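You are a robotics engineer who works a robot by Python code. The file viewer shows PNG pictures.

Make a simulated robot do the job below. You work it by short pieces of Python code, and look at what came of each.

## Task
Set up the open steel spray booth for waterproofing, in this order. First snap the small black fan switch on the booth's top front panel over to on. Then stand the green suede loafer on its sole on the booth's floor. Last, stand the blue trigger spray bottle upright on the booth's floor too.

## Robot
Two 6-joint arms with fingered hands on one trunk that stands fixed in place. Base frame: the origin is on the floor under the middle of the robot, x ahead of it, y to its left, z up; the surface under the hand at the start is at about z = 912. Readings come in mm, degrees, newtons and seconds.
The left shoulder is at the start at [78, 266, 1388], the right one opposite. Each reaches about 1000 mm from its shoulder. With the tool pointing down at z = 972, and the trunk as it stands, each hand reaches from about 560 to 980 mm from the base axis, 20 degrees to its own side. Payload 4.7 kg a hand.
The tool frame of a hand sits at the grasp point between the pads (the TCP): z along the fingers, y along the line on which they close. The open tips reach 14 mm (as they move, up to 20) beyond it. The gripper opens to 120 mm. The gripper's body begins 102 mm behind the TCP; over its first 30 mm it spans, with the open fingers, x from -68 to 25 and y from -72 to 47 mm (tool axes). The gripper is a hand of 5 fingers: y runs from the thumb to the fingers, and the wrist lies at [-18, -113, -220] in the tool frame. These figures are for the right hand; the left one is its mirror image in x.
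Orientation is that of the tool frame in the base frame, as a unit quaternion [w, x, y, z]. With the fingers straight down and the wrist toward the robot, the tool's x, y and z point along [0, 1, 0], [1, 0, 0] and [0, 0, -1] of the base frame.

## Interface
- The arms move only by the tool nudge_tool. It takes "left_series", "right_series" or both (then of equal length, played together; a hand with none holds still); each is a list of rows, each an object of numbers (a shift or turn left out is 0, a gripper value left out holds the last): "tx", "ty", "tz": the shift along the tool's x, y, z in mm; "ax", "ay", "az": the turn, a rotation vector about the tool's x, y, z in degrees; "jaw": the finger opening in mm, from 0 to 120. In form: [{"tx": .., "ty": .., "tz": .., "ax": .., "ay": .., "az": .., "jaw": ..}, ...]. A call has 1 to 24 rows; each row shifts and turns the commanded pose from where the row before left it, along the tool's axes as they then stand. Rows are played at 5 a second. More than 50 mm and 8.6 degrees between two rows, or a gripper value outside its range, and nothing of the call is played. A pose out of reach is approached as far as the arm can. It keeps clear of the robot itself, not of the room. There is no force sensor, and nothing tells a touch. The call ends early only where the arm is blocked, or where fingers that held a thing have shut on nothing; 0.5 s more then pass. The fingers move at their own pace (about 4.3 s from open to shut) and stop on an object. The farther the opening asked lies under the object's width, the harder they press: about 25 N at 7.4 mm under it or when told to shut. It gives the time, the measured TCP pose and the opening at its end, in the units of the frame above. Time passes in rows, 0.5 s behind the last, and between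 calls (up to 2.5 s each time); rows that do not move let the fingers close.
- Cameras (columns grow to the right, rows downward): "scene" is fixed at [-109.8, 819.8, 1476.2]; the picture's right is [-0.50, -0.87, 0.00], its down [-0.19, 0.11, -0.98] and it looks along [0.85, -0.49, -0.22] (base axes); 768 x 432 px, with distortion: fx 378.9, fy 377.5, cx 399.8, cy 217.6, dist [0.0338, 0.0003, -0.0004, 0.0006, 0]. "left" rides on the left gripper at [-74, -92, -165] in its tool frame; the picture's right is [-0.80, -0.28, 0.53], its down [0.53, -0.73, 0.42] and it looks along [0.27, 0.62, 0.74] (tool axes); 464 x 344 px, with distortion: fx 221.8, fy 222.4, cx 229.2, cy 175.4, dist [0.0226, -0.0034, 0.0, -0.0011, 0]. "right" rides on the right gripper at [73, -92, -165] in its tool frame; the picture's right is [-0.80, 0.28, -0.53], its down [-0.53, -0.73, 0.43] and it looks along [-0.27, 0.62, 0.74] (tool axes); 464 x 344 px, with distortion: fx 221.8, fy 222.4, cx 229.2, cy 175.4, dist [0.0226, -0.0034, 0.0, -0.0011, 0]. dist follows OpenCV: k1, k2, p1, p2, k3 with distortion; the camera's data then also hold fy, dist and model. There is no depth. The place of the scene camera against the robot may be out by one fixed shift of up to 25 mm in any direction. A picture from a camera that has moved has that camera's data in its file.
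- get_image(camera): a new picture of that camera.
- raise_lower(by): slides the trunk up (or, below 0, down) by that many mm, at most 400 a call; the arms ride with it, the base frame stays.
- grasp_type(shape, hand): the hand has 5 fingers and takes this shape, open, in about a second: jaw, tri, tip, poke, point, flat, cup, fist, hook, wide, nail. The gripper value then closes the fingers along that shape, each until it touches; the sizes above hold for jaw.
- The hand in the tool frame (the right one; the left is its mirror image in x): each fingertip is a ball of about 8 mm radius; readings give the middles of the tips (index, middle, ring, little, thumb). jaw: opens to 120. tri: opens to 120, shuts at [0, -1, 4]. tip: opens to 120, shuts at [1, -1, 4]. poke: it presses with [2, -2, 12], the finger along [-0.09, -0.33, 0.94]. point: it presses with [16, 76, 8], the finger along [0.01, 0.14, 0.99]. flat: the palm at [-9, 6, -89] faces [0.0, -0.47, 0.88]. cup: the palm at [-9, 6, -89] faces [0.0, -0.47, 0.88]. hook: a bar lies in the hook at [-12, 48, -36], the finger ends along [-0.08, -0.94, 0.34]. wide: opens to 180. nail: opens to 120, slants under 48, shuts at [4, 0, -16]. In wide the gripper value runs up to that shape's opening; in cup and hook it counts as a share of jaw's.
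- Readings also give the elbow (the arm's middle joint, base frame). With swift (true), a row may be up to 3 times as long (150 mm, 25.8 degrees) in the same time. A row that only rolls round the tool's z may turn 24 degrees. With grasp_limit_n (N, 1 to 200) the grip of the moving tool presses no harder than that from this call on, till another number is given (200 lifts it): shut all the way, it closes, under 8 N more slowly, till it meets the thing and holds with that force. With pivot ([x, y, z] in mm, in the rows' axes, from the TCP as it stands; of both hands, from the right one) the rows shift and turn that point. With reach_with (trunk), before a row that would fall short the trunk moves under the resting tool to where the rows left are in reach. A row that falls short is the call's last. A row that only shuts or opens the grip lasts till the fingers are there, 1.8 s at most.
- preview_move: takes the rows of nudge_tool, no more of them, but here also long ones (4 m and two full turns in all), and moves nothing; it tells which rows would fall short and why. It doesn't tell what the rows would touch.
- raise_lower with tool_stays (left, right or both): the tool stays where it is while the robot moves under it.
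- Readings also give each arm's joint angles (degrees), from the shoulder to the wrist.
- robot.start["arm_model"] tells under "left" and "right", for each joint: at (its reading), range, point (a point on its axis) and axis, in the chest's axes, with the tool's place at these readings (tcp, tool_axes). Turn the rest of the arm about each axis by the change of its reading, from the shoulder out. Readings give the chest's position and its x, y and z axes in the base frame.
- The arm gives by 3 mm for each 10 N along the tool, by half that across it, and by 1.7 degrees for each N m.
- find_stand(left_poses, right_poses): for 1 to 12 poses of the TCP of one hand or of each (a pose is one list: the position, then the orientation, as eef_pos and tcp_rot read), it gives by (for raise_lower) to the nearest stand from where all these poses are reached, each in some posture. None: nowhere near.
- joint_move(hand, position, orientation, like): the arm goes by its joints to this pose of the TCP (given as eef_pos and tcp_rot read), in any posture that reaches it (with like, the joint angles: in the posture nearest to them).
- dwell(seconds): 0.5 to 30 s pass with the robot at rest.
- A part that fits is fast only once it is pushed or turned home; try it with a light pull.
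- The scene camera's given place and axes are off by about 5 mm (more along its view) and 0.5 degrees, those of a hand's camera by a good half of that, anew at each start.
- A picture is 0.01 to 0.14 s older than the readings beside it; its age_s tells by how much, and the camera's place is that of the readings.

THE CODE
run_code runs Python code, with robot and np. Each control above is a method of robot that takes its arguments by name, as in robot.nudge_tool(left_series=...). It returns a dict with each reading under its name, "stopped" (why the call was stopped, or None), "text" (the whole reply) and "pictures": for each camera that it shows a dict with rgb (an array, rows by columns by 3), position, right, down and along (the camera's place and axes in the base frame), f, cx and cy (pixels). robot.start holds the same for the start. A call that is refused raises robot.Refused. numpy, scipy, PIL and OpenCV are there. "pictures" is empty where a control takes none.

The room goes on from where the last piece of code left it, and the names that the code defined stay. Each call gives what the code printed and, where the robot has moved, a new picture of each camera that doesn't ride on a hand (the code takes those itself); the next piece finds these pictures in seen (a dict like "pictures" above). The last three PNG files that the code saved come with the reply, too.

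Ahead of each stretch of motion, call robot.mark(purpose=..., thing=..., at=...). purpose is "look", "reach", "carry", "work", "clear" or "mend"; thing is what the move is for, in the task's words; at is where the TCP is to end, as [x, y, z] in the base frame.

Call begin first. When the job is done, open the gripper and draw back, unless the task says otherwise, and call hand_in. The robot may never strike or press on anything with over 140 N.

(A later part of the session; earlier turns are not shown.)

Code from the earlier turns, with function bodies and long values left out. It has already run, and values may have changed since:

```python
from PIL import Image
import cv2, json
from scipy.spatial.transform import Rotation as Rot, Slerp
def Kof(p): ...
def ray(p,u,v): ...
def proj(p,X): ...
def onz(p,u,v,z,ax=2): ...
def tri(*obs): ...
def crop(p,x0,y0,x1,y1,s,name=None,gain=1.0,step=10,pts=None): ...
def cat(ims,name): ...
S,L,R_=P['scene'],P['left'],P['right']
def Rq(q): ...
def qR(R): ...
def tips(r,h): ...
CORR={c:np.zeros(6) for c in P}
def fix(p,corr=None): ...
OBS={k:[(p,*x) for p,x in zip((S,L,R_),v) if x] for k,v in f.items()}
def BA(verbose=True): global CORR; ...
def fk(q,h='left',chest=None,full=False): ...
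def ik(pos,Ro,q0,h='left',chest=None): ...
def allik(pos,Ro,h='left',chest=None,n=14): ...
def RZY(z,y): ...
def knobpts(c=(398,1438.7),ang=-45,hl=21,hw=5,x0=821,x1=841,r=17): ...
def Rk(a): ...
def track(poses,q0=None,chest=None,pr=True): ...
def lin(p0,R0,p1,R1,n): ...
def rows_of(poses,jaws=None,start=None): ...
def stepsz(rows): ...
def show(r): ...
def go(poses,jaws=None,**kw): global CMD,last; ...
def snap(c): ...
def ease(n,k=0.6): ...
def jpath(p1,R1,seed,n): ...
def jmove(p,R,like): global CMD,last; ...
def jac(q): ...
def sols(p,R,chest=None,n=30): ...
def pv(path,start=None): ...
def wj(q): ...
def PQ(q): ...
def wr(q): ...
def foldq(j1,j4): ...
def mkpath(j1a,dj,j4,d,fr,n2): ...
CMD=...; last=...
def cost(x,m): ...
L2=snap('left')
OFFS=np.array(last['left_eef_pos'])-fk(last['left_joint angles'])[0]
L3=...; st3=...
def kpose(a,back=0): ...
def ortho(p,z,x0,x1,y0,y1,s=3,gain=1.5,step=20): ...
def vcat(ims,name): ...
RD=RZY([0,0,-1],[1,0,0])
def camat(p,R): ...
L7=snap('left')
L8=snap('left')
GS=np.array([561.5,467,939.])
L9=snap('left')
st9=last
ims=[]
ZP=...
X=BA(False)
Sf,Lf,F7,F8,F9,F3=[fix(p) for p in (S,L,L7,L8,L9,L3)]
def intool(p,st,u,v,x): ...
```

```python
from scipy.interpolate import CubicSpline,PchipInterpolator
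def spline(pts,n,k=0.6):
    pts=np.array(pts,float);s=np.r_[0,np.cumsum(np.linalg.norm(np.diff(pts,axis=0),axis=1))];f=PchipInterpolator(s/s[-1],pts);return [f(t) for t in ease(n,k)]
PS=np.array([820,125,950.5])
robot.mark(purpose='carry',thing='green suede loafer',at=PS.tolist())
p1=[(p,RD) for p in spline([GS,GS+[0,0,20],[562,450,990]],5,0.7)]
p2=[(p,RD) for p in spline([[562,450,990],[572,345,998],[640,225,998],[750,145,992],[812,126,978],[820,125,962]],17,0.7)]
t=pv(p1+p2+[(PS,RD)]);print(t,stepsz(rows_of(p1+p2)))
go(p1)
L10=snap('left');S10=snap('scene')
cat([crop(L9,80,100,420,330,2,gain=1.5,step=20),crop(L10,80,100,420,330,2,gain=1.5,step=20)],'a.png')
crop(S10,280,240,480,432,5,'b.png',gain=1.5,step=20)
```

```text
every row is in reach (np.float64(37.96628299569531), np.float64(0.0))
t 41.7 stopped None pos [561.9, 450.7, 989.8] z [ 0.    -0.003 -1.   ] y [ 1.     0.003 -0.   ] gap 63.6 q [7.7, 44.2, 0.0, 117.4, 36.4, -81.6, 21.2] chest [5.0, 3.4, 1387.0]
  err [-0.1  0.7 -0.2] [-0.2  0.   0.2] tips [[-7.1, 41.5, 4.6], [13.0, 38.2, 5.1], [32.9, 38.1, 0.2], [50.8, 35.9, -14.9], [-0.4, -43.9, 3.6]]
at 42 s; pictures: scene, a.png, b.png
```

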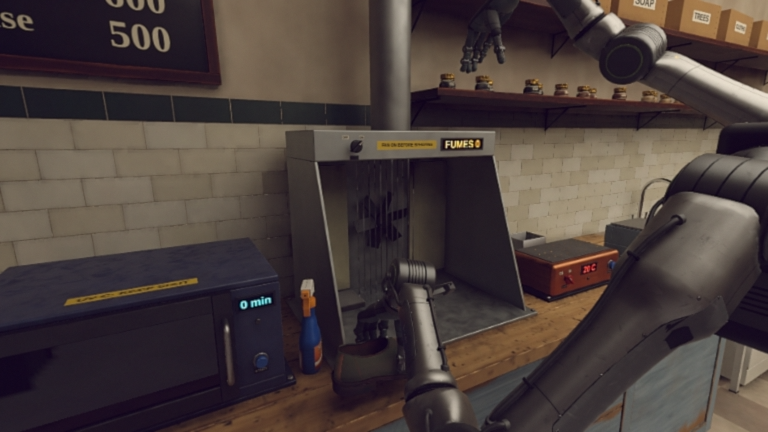

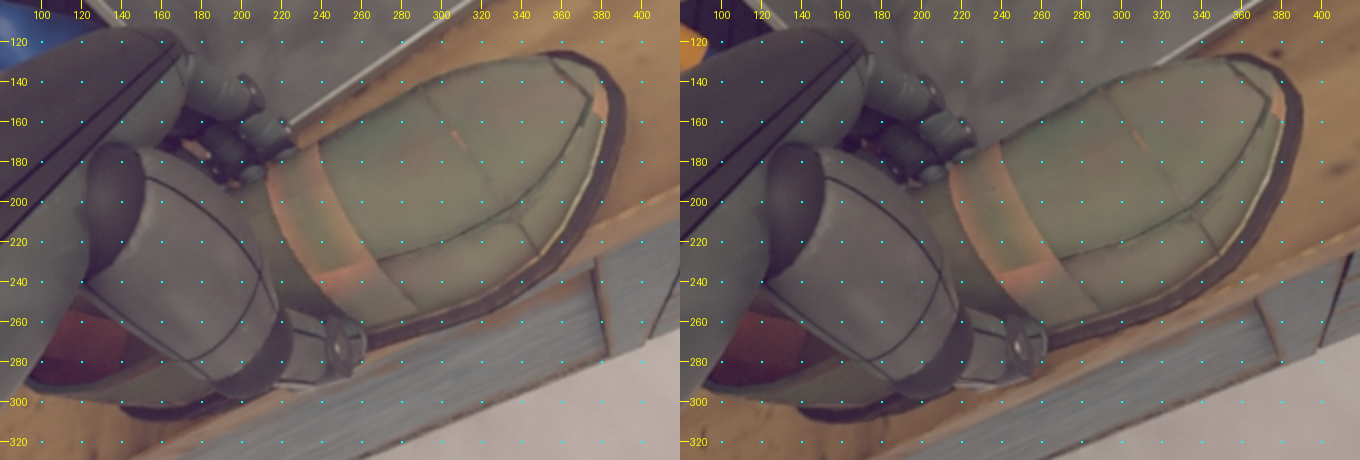

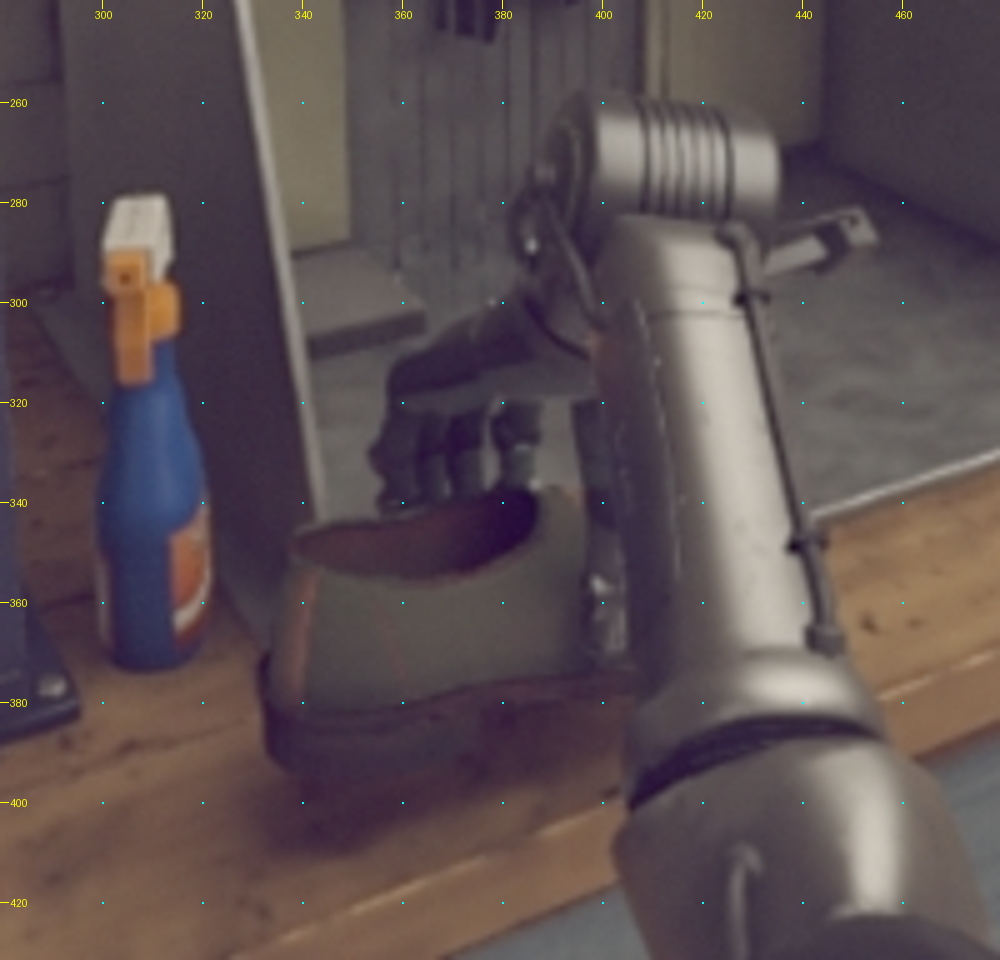

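```python
go(p2+[(np.array([820,125,z]),RD) for z in (956,952.5,950.5)])
L11=snap('left');S11=snap('scene')
cat([crop(L10,80,100,420,330,2,gain=1.5,step=20),crop(L11,80,100,420,330,2,gain=1.5,step=20)],'a.png')
crop(S11,340,190,560,370,5,'b.png',gain=1.6,step=20)
def shift(a,b,box):
    x0,y0,x1,y1=box;g=lambda p:cv2.resize(cv2.cvtColor(p['rgb'],cv2.COLOR_RGB2GRAY).astype(np.float32),None,fx=4,fy=4,interpolation=cv2.INTER_CUBIC)
    A,B=g(a),g(b);m=cv2.matchTemplate(B[(y0-8)*4:(y1+8)*4,(x0-8)*4:(x1+8)*4],A[y0*4:y1*4,x0*4:x1*4],cv2.TM_CCOEFF_NORMED);_,v,_,l=cv2.minMaxLoc(m);return (l[0]/4-8,l[1]/4-8,round(v,2))
for box in((355,135,385,175),(110,280,180,300)): print(shift(L9,L10,box),shift(L9,L11,box))
```

```text
t 48.8 stopped None pos [818.8, 124.9, 952.0] z [ 0.    -0.006 -1.   ] y [ 1.     0.001 -0.   ] gap 63.3 q [44.1, -1.1, 0.0, 67.9, -4.7, -73.4, 13.9] chest [7.5, 1.5, 1387.3]
  err [-1.2 -0.1  1.5] [-0.3  0.   0.1] tips [[-7.1, 41.5, 4.6], [13.0, 38.2, 5.1], [33.5, 38.6, 0.6], [51.1, 37.3, -14.9], [1.4, -43.8, 3.1]]
(-1.0, 1.0, 0.97) (0.0, 0.5, 0.92)
(0.0, 0.0, 0.98) (-1.25, -0.5, 0.9)
at 49 s; pictures: scene, a.png, b.png
```

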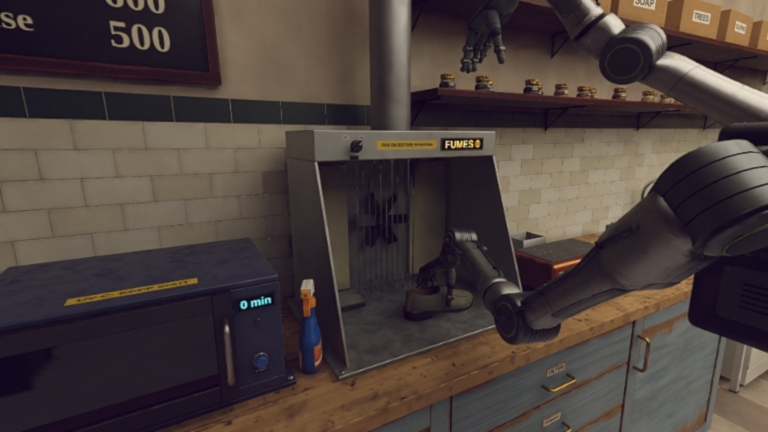

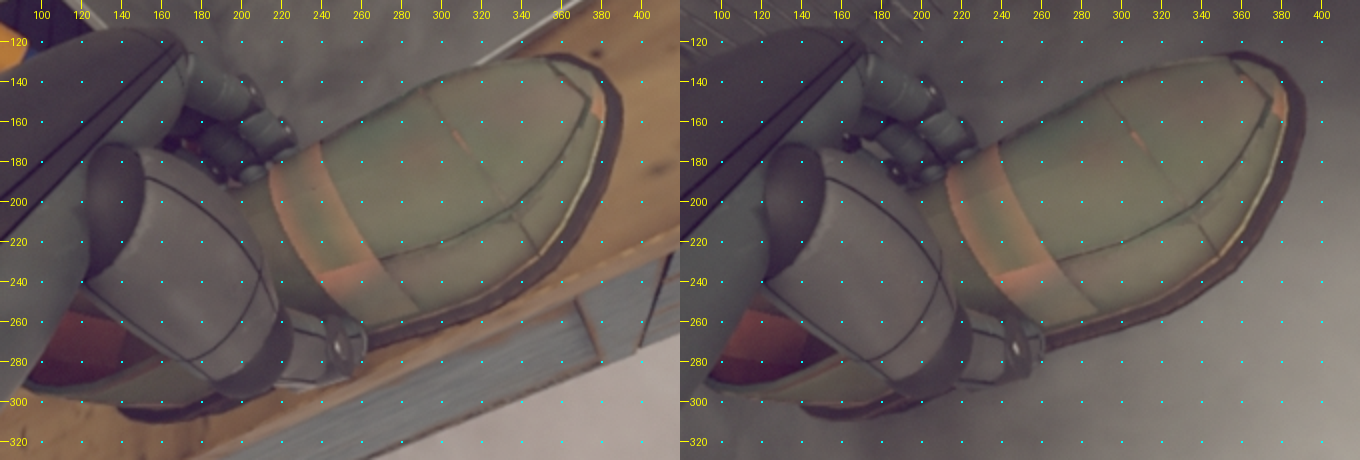

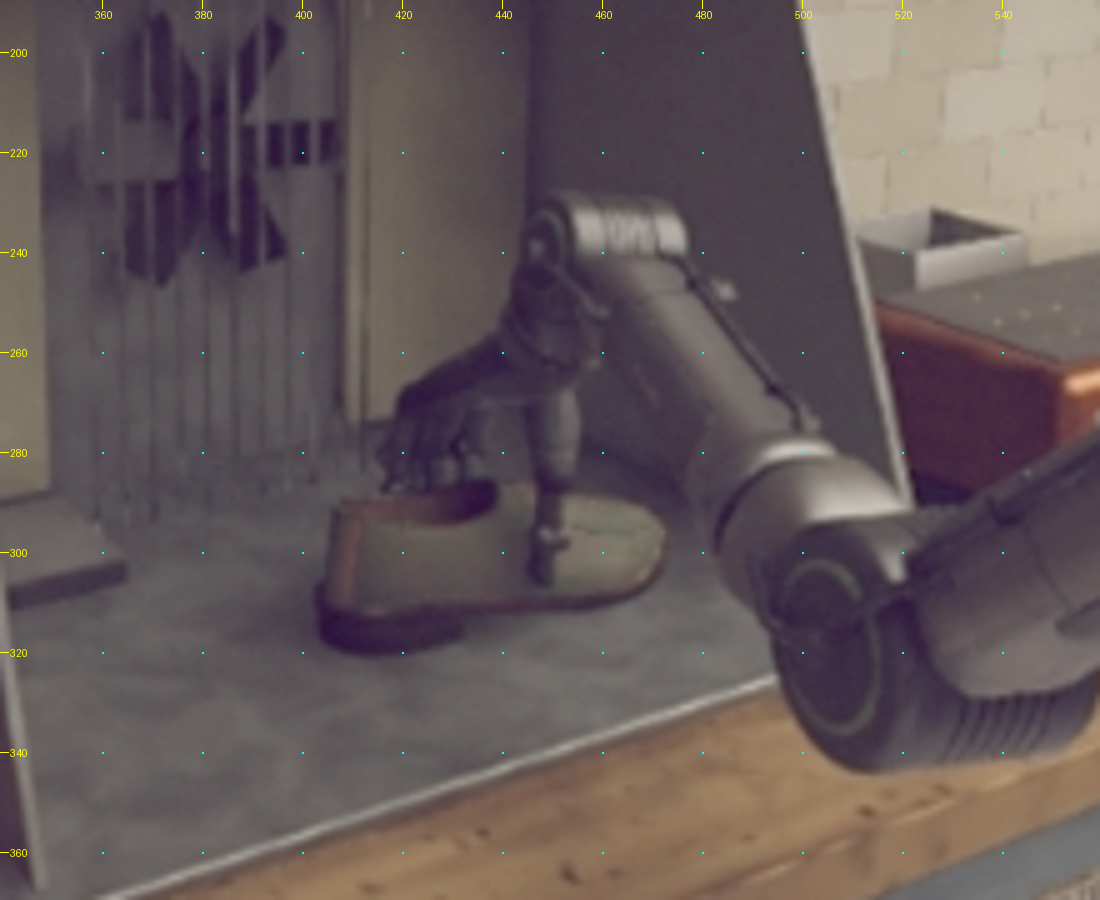

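```python
def hand(g):
    t=g/2+8.5;S_=[]
    ch={'idx':[(-7,t,5,8),(-7,t+16,-6,10),(-7,45+.33*g,-30,11),(-7,42,-75,12)],
    'mid':[(13,t,5,8),(13,t+18,-8,10),(13,53+.27*g,-36,11),(13,40,-82,12)],
    'ring':[(33,t,0,8),(33,t+16,-12,10),(33,47+.26*g,-40,11),(33,36,-85,12)],
    'lit':[(51,t+2,-14,8),(52,t+12,-27,10),(54,38+.2*g,-52,11),(56,28,-90,12)],
    'th':[(0,-t,3,9),(0,-t-10,-25,11),(0,-38-.2*g,-60,15),(0,-52,-100,21),(0,-52,-135,22)],
    'p1':[(-3,22,-98,22),(-3,-50,-145,25)],'p2':[(46,15,-102,22),(40,-50,-145,25)],
    'wr':[(18,-60,-150,38),(18,-113,-220,55)],'cam':[(-74,-92,-165,24),(0,-75,-170,20)]}
    for k,c in ch.items():
        c=np.array(c,float)
        for a,b in zip(c[:-1],c[1:]):
            for s in np.linspace(0,1,4):S_.append((k,a*(1-s)+b*s))
    return [k for k,_ in S_],np.array([v for _,v in S_])
def dbox(P_,lo,hi):
    d=np.maximum(np.array(lo)-P_,P_-np.array(hi));return np.linalg.norm(np.maximum(d,0),axis=1)+np.minimum(d.max(1),0)
def dwall(P_):
    d=np.stack([(673+(P_[:,2]-912)*.372-P_[:,0])*.937,np.abs(P_[:,1]-503)-5],1);return np.linalg.norm(np.maximum(d,0),axis=1)+np.minimum(d.max(1),0)
def clear(p,R,g,extra={}):
    n,H=hand(g);P_=p+R.apply(H[:,:3]);o={}
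    for k,d in [('uv',dbox(P_,[703,648,900],[1050,1200,1173])),('wall',dwall(P_)),('top',dbox(P_,[820,-110,1400],[1130,507,1480])),('shoe',dbox(P_,[768,-20,900],[872,262,996]))]+[(k,f(P_)) for k,f in extra.items()]:
        d=d-H[:,3];i=d.argmin();o[k]=(round(float(d[i])),n[i])
    return o
def Rb(head=-24.5,pitch=90,tilt=0):
    h=np.array([np.cos(np.radians(head)),np.sin(np.radians(head)),0]);y=np.array([-h[1],h[0],0]);th=np.radians(pitch)
    return RZY(h*np.cos(th)-np.array([0,0,np.sin(th)]),y)*Rot.from_rotvec([np.radians(-tilt),0,0])
HC=np.array([741,575,1111.])
for head in(-24.5,-30):
  for pitch in (90,75,60):
    for tilt in (0,10,18):
        R=Rb(head,pitch,tilt);p=HC-R.apply([3,0,4.5]);q,e=ik(p-OFFS,R,[30,50,0,90,30,-80,80])
        print(head,pitch,tilt,R.apply([0,0,1]).round(2),clear(p,R,42),q.round(0),round(e,1))
```

```text
-24.5 90 0 [ 0. -0. -1.] {'uv': (-3, 'ring'), 'wall': (28, 'cam'), 'top': (99, 'wr'), 'shoe': (301, 'th')} [  44.   38.    0.   79.    2. -106.   56.] 0.0
-24.5 90 10 [ 0.07  0.16 -0.98] {'uv': (5, 'ring'), 'wall': (27, 'th'), 'top': (123, 'wr'), 'shoe': (293, 'cam')} [  41.   35.    0.   84.   -9. -103.   55.] 0.0
-24.5 90 18 [ 0.13  0.28 -0.95] {'uv': (12, 'ring'), 'wall': (24, 'th'), 'top': (144, 'wr'), 'shoe': (268, 'cam')} [  38.   32.    0.   88.  -19. -100.   55.] 0.0
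-24.5 75 0 [ 0.24 -0.11 -0.97] {'uv': (-7, 'ring'), 'wall': (33, 'th'), 'top': (114, 'cam'), 'shoe': (301, 'th')} [ 36.  43.   0.  88.  14. -98.  69.] 0.0
-24.5 75 10 [ 0.3   0.05 -0.95] {'uv': (-1, 'ring'), 'wall': (31, 'th'), 'top': (133, 'cam'), 'shoe': (299, 'th')} [ 34.  39.   0.  93.   0. -97.  69.] 0.0
-24.5 75 18 [ 0.35  0.18 -0.92] {'uv': (6, 'ring'), 'wall': (28, 'th'), 'top': (149, 'cam'), 'shoe': (293, 'cam')} [ 32.  35.   0.  95. -11. -94.  69.] 0.0
-24.5 60 0 [ 0.45 -0.21 -0.87] {'uv': (-11, 'ring'), 'wall': (34, 'th'), 'top': (145, 'cam'), 'shoe': (302, 'th')} [ 28.  48.   0.  95.  21. -84.  82.] 0.0
-24.5 60 10 [ 0.52 -0.05 -0.85] {'uv': (-5, 'ring'), 'wall': (32, 'th'), 'top': (158, 'cam'), 'shoe': (299, 'th')} [ 27.  43.   0.  99.   6. -86.  84.] 0.0
-24.5 60 18 [ 0.56  0.08 -0.82] {'uv': (1, 'ring'), 'wall': (29, 'th'), 'top': (169, 'cam'), 'shoe': (296, 'th')} [ 26.  38.   0. 100.  -6. -86.  84.] 0.0
-30 90 0 [ 0. -0. -1.] {'uv': (-4, 'lit'), 'wall': (33, 'th'), 'top': (107, 'wr'), 'shoe': (302, 'th')} [  43.   39.    0.   80.    5. -104.   53.] 0.0
-30 90 10 [ 0.09  0.15 -0.98] {'uv': (4, 'ring'), 'wall': (31, 'th'), 'top': (132, 'cam'), 'shoe': (293, 'cam')} [  39.   36.    0.   87.   -5. -101.   53.] 0.0
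-30 90 18 [ 0.15  0.27 -0.95] {'uv': (11, 'ring'), 'wall': (29, 'th'), 'top': (153, 'cam'), 'shoe': (269, 'cam')} [ 36.  33.   0.  90. -15. -97.  52.] 0.0
-30 75 0 [ 0.22 -0.13 -0.97] {'uv': (-10, 'lit'), 'wall': (35, 'th'), 'top': (120, 'cam'), 'shoe': (303, 'th')} [ 35.  45.   0.  88.  18. -94.  66.] 0.0
-30 75 10 [ 0.31  0.02 -0.95] {'uv': (-2, 'ring'), 'wall': (33, 'th'), 'top': (140, 'cam'), 'shoe': (300, 'th')} [ 33.  41.   0.  94.   5. -93.  67.] 0.0
-30 75 18 [ 0.37  0.14 -0.92] {'uv': (4, 'ring'), 'wall': (31, 'th'), 'top': (157, 'cam'), 'shoe': (296, 'th')} [ 31.  38.   0.  97.  -6. -91.  67.] 0.0
-30 60 0 [ 0.43 -0.25 -0.87] {'uv': (-12, 'ring'), 'wall': (36, 'th'), 'top': (151, 'cam'), 'shoe': (303, 'th')} [ 27.  50.   0.  94.  26. -80.  78.] 0.0
-30 60 10 [ 0.51 -0.1  -0.85] {'uv': (-7, 'ring'), 'wall': (33, 'th'), 'top': (165, 'cam'), 'shoe': (300, 'th')} [ 26.  45.   0.  99.  12. -81.  81.] 0.0
-30 60 18 [ 0.57  0.03 -0.82] {'uv': (-2, 'ring'), 'wall': (32, 'th'), 'top': (177, 'cam'), 'shoe': (298, 'th')} [ 25.  41.   0. 101.  -1. -82.  82.] 0.0
at 49 s; pictures: none, as the robot has not moved
```

```python
RB=Rb(-24.5,88,13);HC=np.array([741.5,574.5,1110.]);GB=HC-RB.apply([3,0,4.3]);PB=GB+[-2,-2,55];print(GB,PB)
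pc=CMD[0].copy()
up=[(pc,RD),(pc,RD),(pc+[0,0,6],RD),(pc+[0,0,25],RD),(pc+[0,0,52],RD),(pc+[-6,4,82],RD)]
pts=spline([up[-1][0],[770,190,1095],[680,340,1150],[655,460,1175],[680,545,1180],PB],18,0.45)
sl=Slerp([0,1],Rot.concatenate([RD,RB]))
tr=[(p,sl(min(1,t*1.2))) for p,t in zip(pts,ease(18,0.3))]
def dbottle(P_):
    Q=Rot.from_rotvec([0,0,np.radians(24.5)]).apply(P_-[744,573,0]);return dbox(Q,[-58,-12,900],[32,12,1126])
for p,R in tr: print(p.round(0),clear(p,R,60,{'b':dbottle}))
print(pv(up[2:]+tr+[(GB,RB)]),stepsz(rows_of(up+tr)))
```

```text
[ 743.694  572.437 1114.292] [ 741.694  570.437 1169.292]
[ 805.  140. 1047.] {'uv': (439, 'lit'), 'wall': (289, 'lit'), 'top': (132, 'wr'), 'shoe': (38, 'idx'), 'b': (345, 'p2')}
[ 795.  154. 1064.] {'uv': (424, 'lit'), 'wall': (274, 'lit'), 'top': (132, 'wr'), 'shoe': (56, 'idx'), 'b': (329, 'lit')}
[ 783.  171. 1081.] {'uv': (404, 'lit'), 'wall': (254, 'lit'), 'top': (135, 'wr'), 'shoe': (74, 'idx'), 'b': (309, 'lit')}
[ 769.  192. 1096.] {'uv': (381, 'lit'), 'wall': (231, 'lit'), 'top': (142, 'wr'), 'shoe': (89, 'idx'), 'b': (285, 'lit')}
[ 752.  216. 1109.] {'uv': (355, 'lit'), 'wall': (205, 'lit'), 'top': (154, 'wr'), 'shoe': (103, 'idx'), 'b': (258, 'lit')}
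[ 732.  244. 1121.] {'uv': (326, 'lit'), 'wall': (177, 'lit'), 'top': (167, 'wr'), 'shoe': (115, 'idx'), 'b': (230, 'lit')}
[ 712.  274. 1131.] {'uv': (295, 'lit'), 'wall': (150, 'lit'), 'top': (172, 'p1'), 'shoe': (130, 'idx'), 'b': (204, 'lit')}
[ 694.  306. 1141.] {'uv': (263, 'lit'), 'wall': (128, 'lit'), 'top': (175, 'p1'), 'shoe': (153, 'idx'), 'b': (181, 'lit')}
[ 680.  340. 1150.] {'uv': (230, 'lit'), 'wall': (109, 'ring'), 'top': (177, 'p1'), 'shoe': (182, 'idx'), 'b': (161, 'ring')}
[ 669.  375. 1159.] {'uv': (198, 'lit'), 'wall': (89, 'mid'), 'top': (179, 'p1'), 'shoe': (208, 'th'), 'b': (139, 'ring')}
[ 660.  412. 1168.] {'uv': (169, 'lit'), 'wall': (76, 'idx'), 'top': (177, 'cam'), 'shoe': (233, 'th'), 'b': (117, 'ring')}
[ 655.  448. 1174.] {'uv': (138, 'ring'), 'wall': (70, 'idx'), 'top': (171, 'cam'), 'shoe': (256, 'th'), 'b': (96, 'mid')}
[ 657.  484. 1177.] {'uv': (107, 'ring'), 'wall': (74, 'idx'), 'top': (160, 'cam'), 'shoe': (277, 'th'), 'b': (76, 'mid')}
[ 666.  519. 1179.] {'uv': (73, 'mid'), 'wall': (81, 'idx'), 'top': (143, 'cam'), 'shoe': (297, 'th'), 'b': (56, 'mid')}
[ 679.  543. 1180.] {'uv': (49, 'mid'), 'wall': (88, 'idx'), 'top': (128, 'cam'), 'shoe': (310, 'th'), 'b': (49, 'mid')}
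[ 696.  557. 1178.] {'uv': (35, 'mid'), 'wall': (74, 'th'), 'top': (114, 'cam'), 'shoe': (315, 'th'), 'b': (48, 'mid')}
[ 719.  566. 1174.] {'uv': (22, 'ring'), 'wall': (54, 'th'), 'top': (99, 'cam'), 'shoe': (315, 'th'), 'b': (44, 'mid')}
[ 742.  570. 1169.] {'uv': (16, 'ring'), 'wall': (36, 'th'), 'top': (87, 'cam'), 'shoe': (312, 'th'), 'b': (33, 'th')}
left hand would fall short: row 13, 14, 15, 16, 17, 18, 19 (row 13: joint 5 at its end (1 is at the shoulder); short by 28.0 mm and 4.0 degrees; another posture of the arm reaches the last pose; with reach_with the robot looks for a place from which the rows are in reach) (np.float64(38.65429174892097), np.float64(5.119635097842194))
at 51 s; pictures: scene
```

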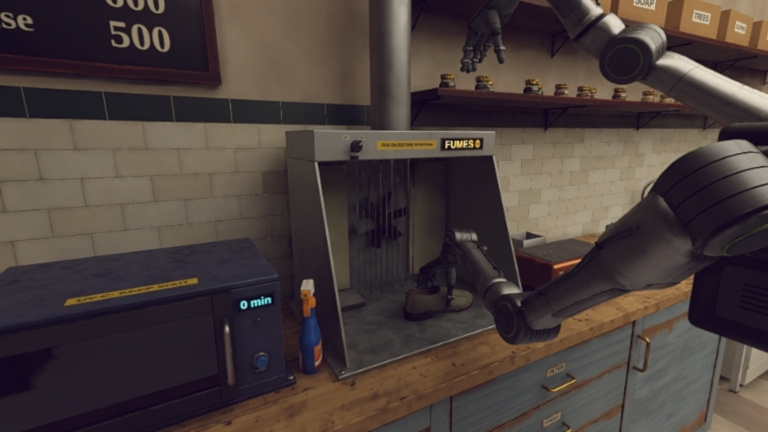

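```python
OFFS=np.array(last['left_eef_pos'])-fk(last['left_joint angles'])[0];print(OFFS)
for pitch,tilt in((88,13),(78,15)):
  for p in ([742,570,1169],[690,560,1175],[660,460,1170],[680,340,1150],[680,580,1140],[620,560,1140],[615,500,1145],[630,420,1145],[720,375,1145],[800,370,1126]):
    o=[]
    for head in(-24.5,-45,-65,-90,-110):
        q,e=ik(np.array(p)-OFFS,Rb(head,pitch,tilt),[30,40,0,90,10,-90,50]);o.append((round(q[5]),round(e)))
    print(pitch,p,o)
```

```text
[ 2.587  2.786 -3.177]
88 [742, 570, 1169] [(-107, 0), (-96, 0), (-82, 0), (-69, 0), (-69, 0)]
88 [690, 560, 1175] [(-114, 0), (-102, 0), (-86, 0), (-67, 0), (-66, 0)]
88 [660, 460, 1170] [(-115, 37), (-115, 2), (-101, 0), (-79, 0), (-69, 0)]
88 [680, 340, 1150] [(-115, 16), (-115, 0), (-109, 0), (-95, 0), (-84, 0)]
88 [680, 580, 1140] [(-110, 0), (-97, 0), (-80, 0), (-62, 0), (-62, 0)]
88 [620, 560, 1140] [(-115, 13), (-103, 0), (-81, 0), (-57, 0), (-54, 0)]
88 [615, 500, 1145] [(-115, 38), (-112, 0), (-93, 0), (-67, 0), (-58, 0)]
88 [630, 420, 1145] [(-115, 36), (-115, 12), (-106, 0), (-84, 0), (-70, 0)]
88 [720, 375, 1145] [(-115, 3), (-110, 0), (-102, 0), (-88, 0), (-79, 0)]
88 [800, 370, 1126] [(-106, 0), (-98, 0), (-91, 0), (-80, 0), (-75, 0)]
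78 [742, 570, 1169] [(-102, 0), (-89, 0), (-73, 0), (-62, 0), (-69, 0)]
78 [690, 560, 1175] [(-109, 0), (-94, 0), (-75, 0), (-59, 0), (-65, 0)]
78 [660, 460, 1170] [(-115, 17), (-109, 0), (-91, 0), (-68, 0), (-64, 0)]
78 [680, 340, 1150] [(-114, 0), (-110, 0), (-103, 0), (-86, 0), (-76, 0)]
78 [680, 580, 1140] [(-105, 0), (-88, 0), (-69, 0), (-55, 0), (-62, 0)]
78 [620, 560, 1140] [(-112, 0), (-92, 0), (-68, 0), (-47, 0), (-53, 0)]
78 [615, 500, 1145] [(-115, 15), (-104, 0), (-80, 0), (-55, 0), (-53, 0)]
78 [630, 420, 1145] [(-115, 17), (-112, 0), (-96, 0), (-71, 0), (-63, 0)]
78 [720, 375, 1145] [(-111, 0), (-105, 0), (-95, 0), (-79, 0), (-73, 0)]
78 [800, 370, 1126] [(-101, 0), (-93, 0), (-85, 0), (-73, 0), (-71, 0)]
at 51 s; pictures: none, as the robot has not moved
```

```python
def wpath(W,n,k=0.45,wr_=3.0):
    W=np.array(W,float);sc=np.array([1,1,1,wr_,wr_,wr_])
    return [(v[:3],Rb(*(v[3:]/wr_))) for v in spline(W*sc,n,k)]
tr=wpath([[*up[-1][0],-90,90,0],[775,190,1095,-88,90,1],[700,340,1150,-80,89,5],[680,455,1172,-65,88,9],[698,540,1178,-42,88,12],[*PB,-24.5,88,13]],18)
cl=[clear(p,R,60,{'b':dbottle}) for p,R in tr];print({k:min(c[k] for c in cl) for k in cl[0]})
t=pv(up[2:]+tr+[(GB,RB)]);print(t,stepsz(rows_of(up+tr)))
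if 'short' not in t and stepsz(rows_of(up+tr))[1]<8.6:
    robot.mark(purpose='clear',thing='green suede loafer',at=up[-1][0].tolist())
    go(up[1:],105)
    robot.mark(purpose='reach',thing='blue trigger spray bottle',at=GB.tolist())
    go(tr,42)
    L12=snap('left');S12=snap('scene');st12=last
    crop(fix(L12),0,0,464,344,3,'a.png',gain=1.6,step=20,pts=tips(last,'left'))
    crop(fix(S12),240,170,380,320,7,'b.png',gain=1.8,pts=tips(last,'left'))
```

```text
{'uv': (16, 'ring'), 'wall': (34, 'idx'), 'top': (87, 'cam'), 'shoe': (39, 'idx'), 'b': (33, 'th')}
every row is in reach (np.float64(39.26877830792846), np.float64(7.7032293505135625))
t 56.4 stopped None pos [816.4, 128.8, 1033.6] z [ 0.001 -0.004 -1.   ] y [1.    0.003 0.001] gap 104.9 q [47.5, 0.5, 0.0, 76.2, -2.8, -84.9, 13.7] chest [7.2, 1.5, 1387.3]
  err [ 2.4 -0.2  1.1] [-0.2 -0.1  0.2] tips [[-6.9, 60.9, 5.0], [12.2, 60.6, 3.3], [32.4, 62.6, 0.6], [50.5, 62.6, -18.9], [0.6, -62.4, 4.4]]
t 61.3 stopped None pos [740.3, 571.1, 1167.5] z [ 0.123  0.193 -0.973] y [0.397 0.889 0.227] gap 43.2 q [42.7, 36.0, 0.0, 89.4, -10.7, -106.8, 54.5] chest [6.7, 2.6, 1387.1]
  err [-1.4  0.7 -1.8] [ 0.1  0.1 -0. ] tips [[-7.5, 28.6, 5.0], [12.1, 29.3, 4.2], [33.1, 29.3, 1.3], [50.1, 33.0, -15.0], [0.2, -29.5, 2.8]]
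at 62 s; pictures: scene, a.png, b.png
```

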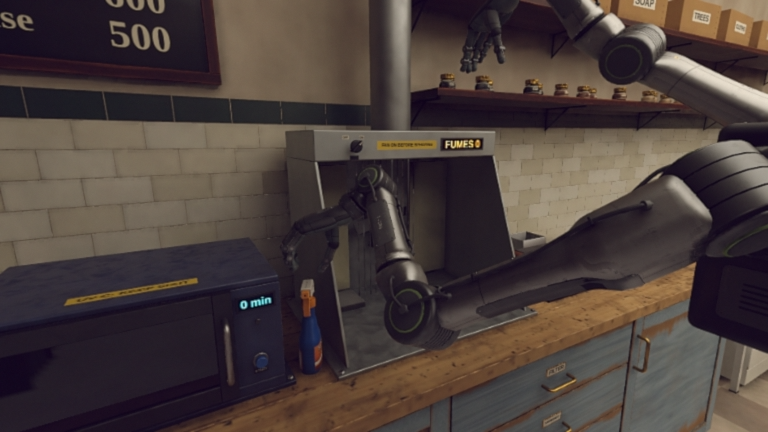

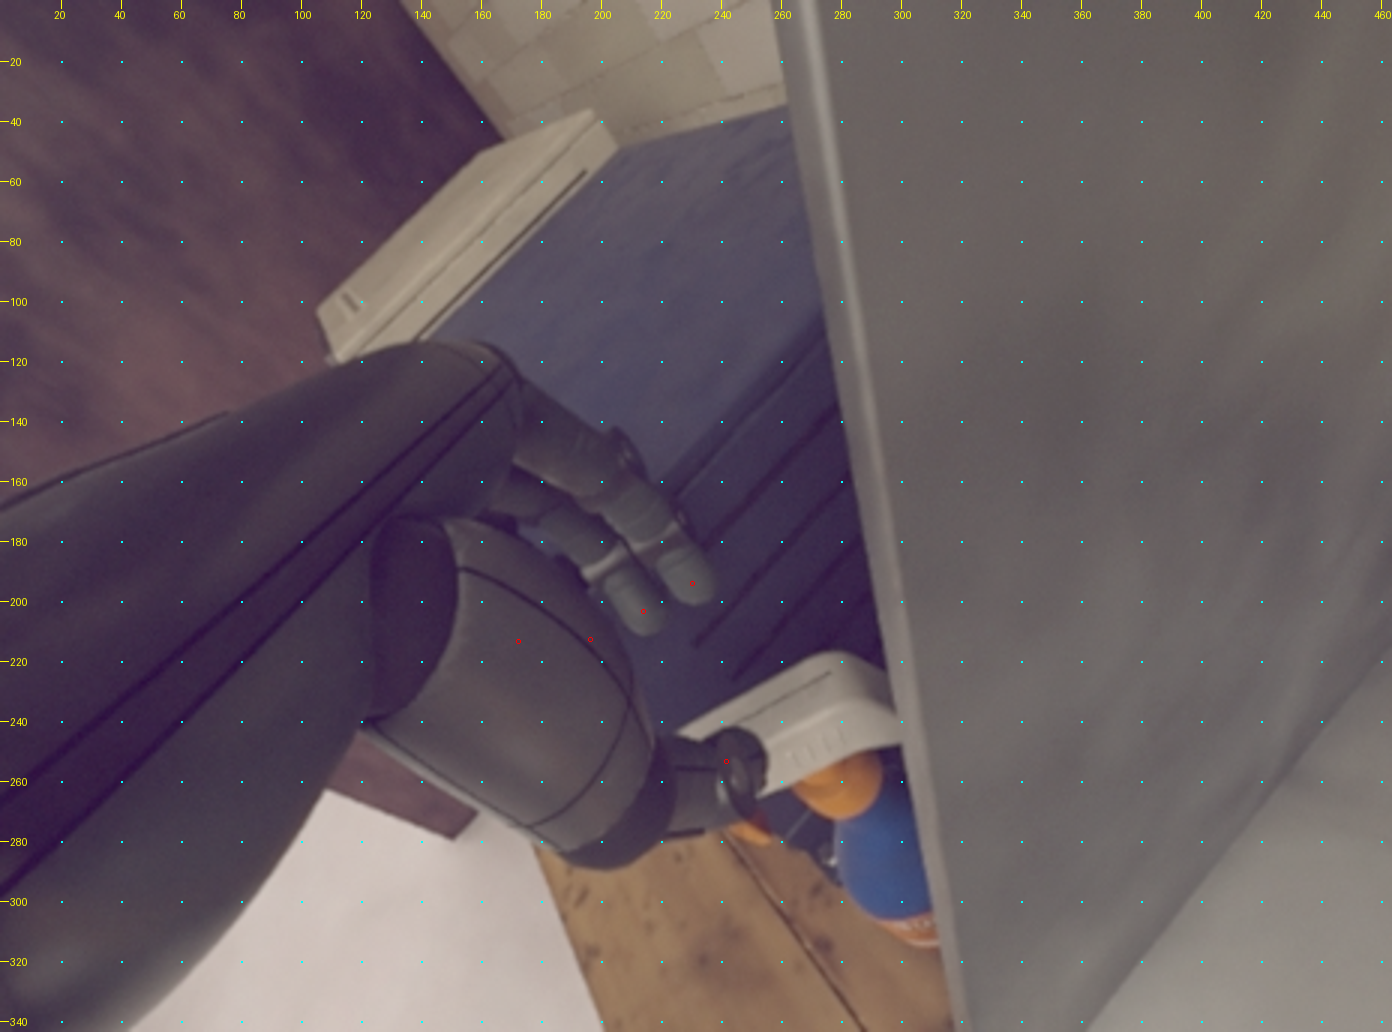

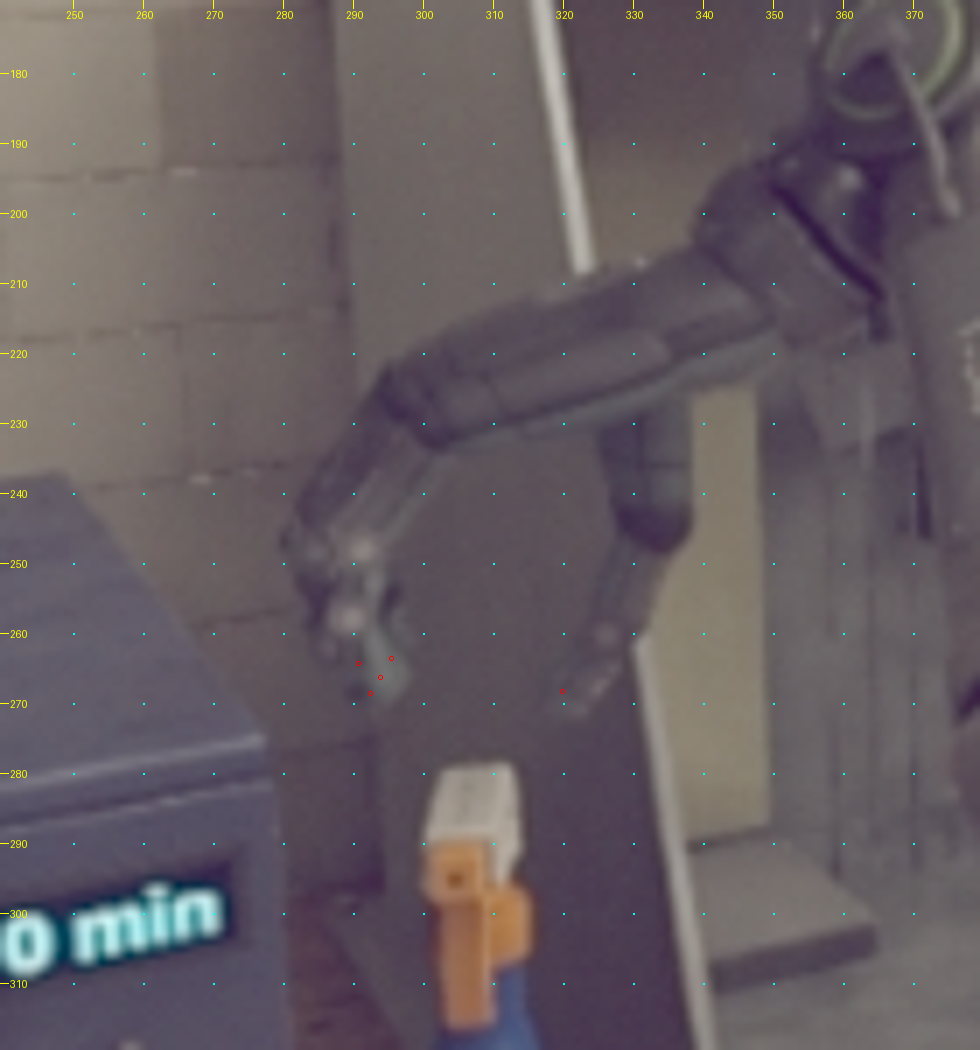

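```python
F12=fix(L12)
a=tri((F12,276.3,223.3),(F7,295,293.5));print('seam back',a)
print([onz(F12,*uv,1124).round(1) for uv in ((276.3,223.3),(241,241),(225,244),(272,217.5),(281,232),(254,247))])
print('collar',tri((F7,343,285),(F9,37.5,87),(Sf,310,301),(F12,281,260)))
print('uv side',[onz(F12,*uv,1172).round(1) for uv in ((224,156),(272,104))])
if np.linalg.norm(a[0]-[767,568,1124])<7:
    robot.mark(purpose='reach',thing='blue trigger spray bottle',at=GB.tolist())
    go([(PB+(GB-PB)*t,RB) for t in ease(6,0.8)],42)
    go([(GB,RB)],0,grasp_limit_n=22)
    L13=snap('left');S13=snap('scene');st13=last
    crop(fix(L13),150,140,330,344,5,'a.png',gain=1.6,step=20,pts=tips(last,'left'))
    crop(fix(S13),240,220,380,390,6,'b.png',gain=1.8,pts=tips(last,'left'))
```

```text
seam back (array([ 769.7,  568.2, 1121.5]), [1.0, 1.0])
[array([ 769.3,  565.1, 1124. ]), array([ 731.4,  583.8, 1124. ]), array([ 716.3,  597.8, 1124. ]), array([ 771.2,  573.8, 1124. ]), array([ 765.6,  554.4, 1124. ]), array([ 737. ,  566.4, 1124. ])]
collar (array([ 742.9,  569.7, 1072.1]), [3.4, 1.5, 2.3, 3.5])
uv side [array([ 788.2,  647.5, 1172. ]), array([ 875.7,  649.3, 1172. ])]
t 64.0 stopped None pos [743.6, 572.5, 1112.0] z [ 0.123  0.193 -0.973] y [0.397 0.889 0.227] gap 43.2 q [39.1, 33.6, 0.0, 86.8, -12.5, -101.2, 56.9] chest [6.4, 2.7, 1387.1]
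  err [-0.1  0.1 -2.3] [ 0.1  0.1 -0. ] tips [[-7.5, 28.6, 5.0], [12.1, 29.3, 4.2], [33.1, 29.3, 1.3], [50.1, 33.0, -15.0], [0.2, -29.5, 2.8]]
t 66.2 stopped None pos [743.1, 572.5, 1112.2] z [ 0.12   0.19  -0.974] y [0.4   0.889 0.222] gap 16.9 q [39.1, 33.7, 0.0, 86.8, -12.2, -101.3, 56.9] chest [6.5, 2.7, 1387.1]
  err [-0.6  0.1 -2.1] [-0.   0.3 -0.1] tips [[-8.0, 15.7, 5.9], [14.1, 14.5, 5.3], [33.0, 12.1, 0.1], [49.7, 11.9, -15.5], [-0.9, -20.2, 2.8]]
at 67 s; pictures: scene, a.png, b.png
```

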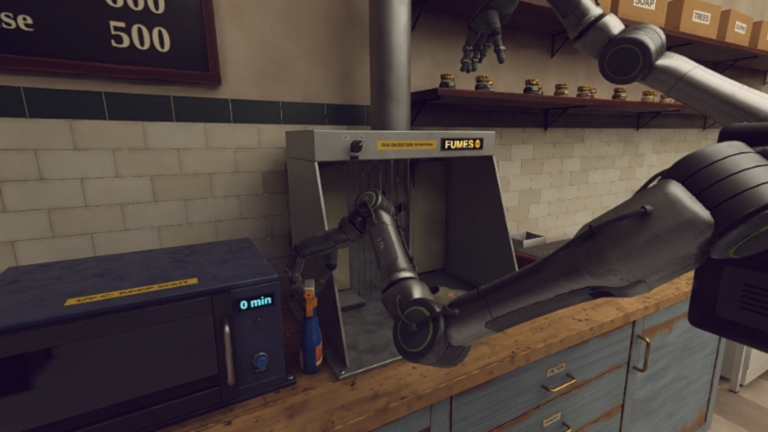

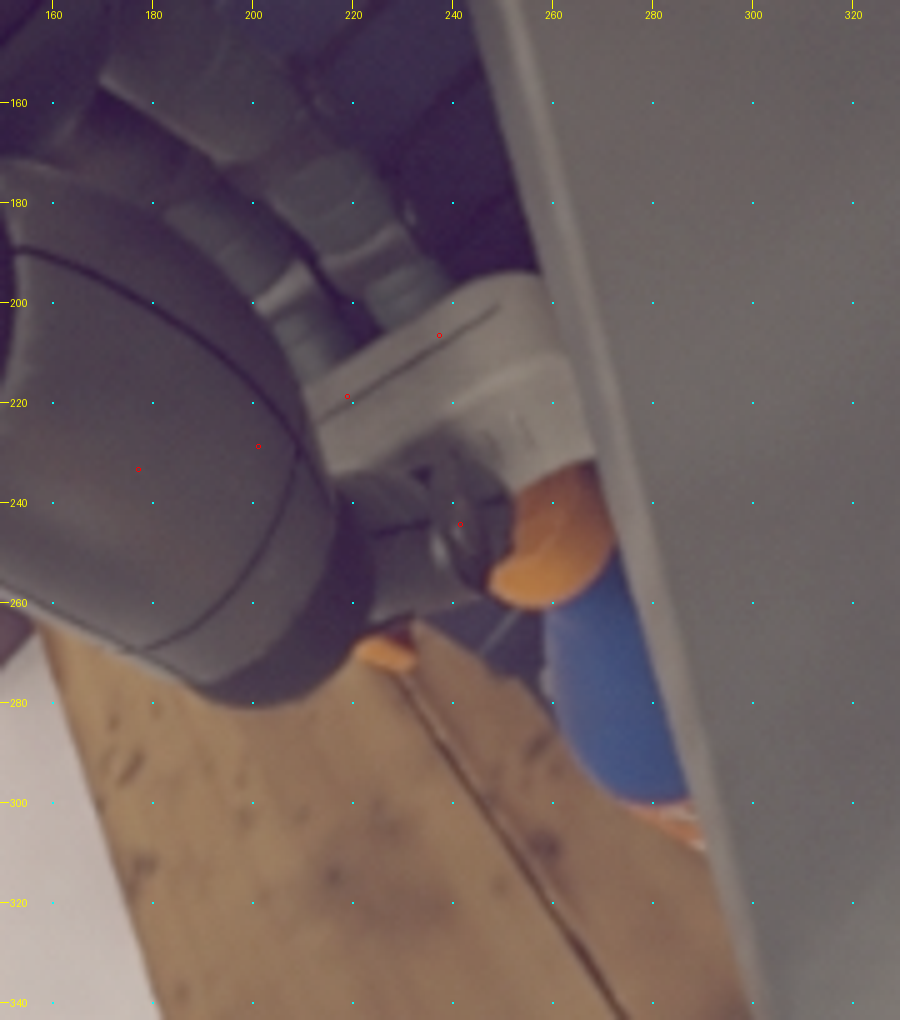

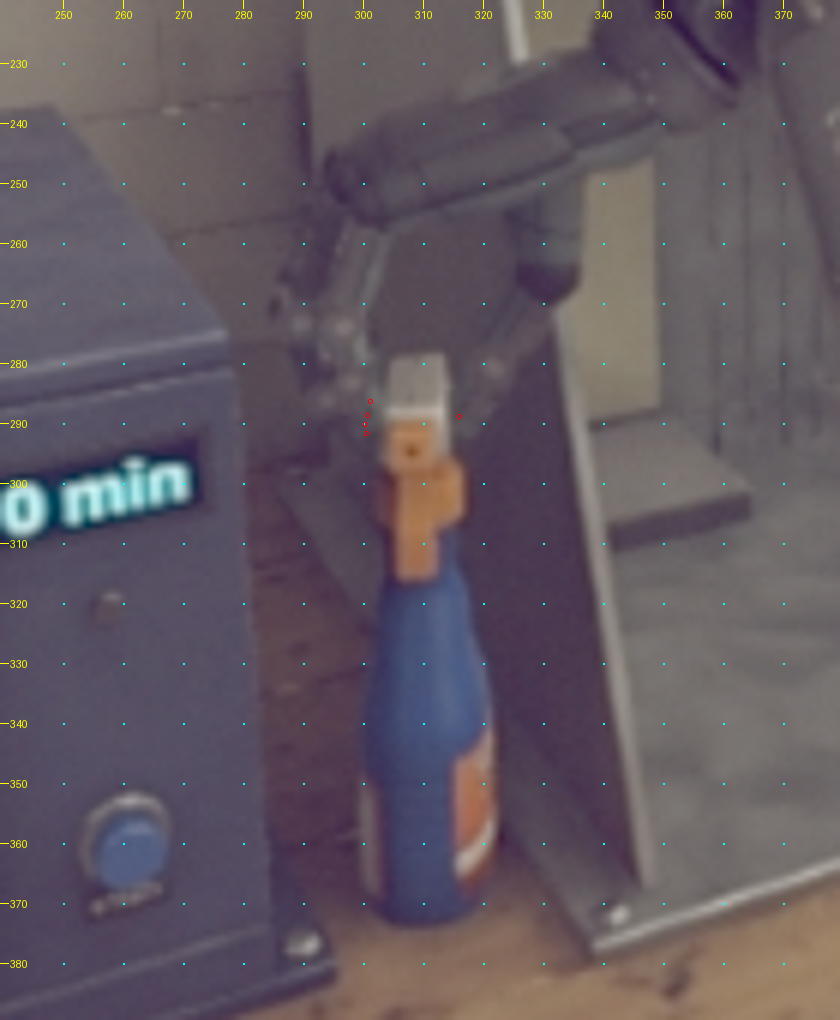

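```python
PBt=np.array([805,370,GB[2]+12.])
c1=[(p,RB) for p in spline([GB,GB+[0,0,18],GB+[-14,0,38]],6,0.7)]
c2=wpath([[*c1[-1][0],-24.5,88,13],[675,568,1154,-36,88,13],[630,535,1154,-54,88,13],[624,470,1154,-68,88,13],[665,400,1154,-70,88,13],[750,372,1152,-60,88,13],[800,370,1144,-52,88,13],[805,370,1136,-52,88,13]],22,0.6)
def bcl(p,R):
    D=R*RB.inv();o=[]
    for z,a,b in((900,43,25),(1000,43,25),(1060,15,15),(1110,35,12)):
        for t in np.radians(np.arange(0,360,20)):
            o.append(p+D.apply(np.array([744,570,z])+Rot.from_rotvec([0,0,np.radians(-20)]).apply([a*np.cos(t),b*np.sin(t),0])-GB))
    o=np.array(o);return round(dwall(o).min()),round(dbox(o,[768,-20,900],[872,262,996]).min()),round(dbox(o,[703,648,900],[1050,1200,1173]).min())
print([bcl(*x) for x in c2])
cl=[clear(p,R,25) for p,R in c1+c2];print({k:min(c[k] for c in cl) for k in cl[0]})
print(pv(c1[-1:]+c2),stepsz(rows_of(c1+c2)))
robot.mark(purpose='carry',thing='blue trigger spray bottle',at=PBt.tolist())
go(c1)
L14=snap('left');S14=snap('scene');st14=last
cat([crop(fix(L13),150,140,330,344,4,gain=1.6,step=20),crop(fix(L14),150,140,330,344,4,gain=1.6,step=20)],'a.png')
crop(fix(S14),240,220,380,390,6,'b.png',gain=1.8,pts=tips(last,'left'))
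```

```text
[(34, 282, 50), (33, 282, 51), (31, 282, 54), (28, 282, 59), (23, 281, 68), (17, 277, 83), (18, 270, 100), (21, 259, 115), (27, 241, 132), (34, 221, 152), (44, 202, 172), (52, 174, 192), (60, 145, 208), (67, 122, 218), (74, 101, 225), (83, 83, 233), (88, 72, 238), (91, 70, 241), (93, 70, 243), (94, 70, 244), (95, 70, 245), (95, 70, 245)]
{'uv': (11, 'ring'), 'wall': (30, 'th'), 'top': (108, 'cam'), 'shoe': (154, 'th')}
every row is in reach (np.float64(29.469086575520482), np.float64(5.890203695073027))
t 70.7 stopped None pos [730.0, 571.0, 1152.0] z [ 0.122  0.189 -0.974] y [0.399 0.889 0.223] gap 15.7 q [40.2, 36.2, 0.0, 91.6, -10.3, -106.9, 55.3] chest [7.0, 4.4, 1386.7]
  err [ 0.3 -1.4 -0.3] [-0.1  0.1 -0.1] tips [[-8.0, 15.7, 5.9], [12.9, 14.0, 4.8], [33.0, 12.1, 0.1], [49.7, 11.9, -15.5], [-0.9, -20.2, 2.8]]
at 71 s; pictures: scene, a.png, b.png
```

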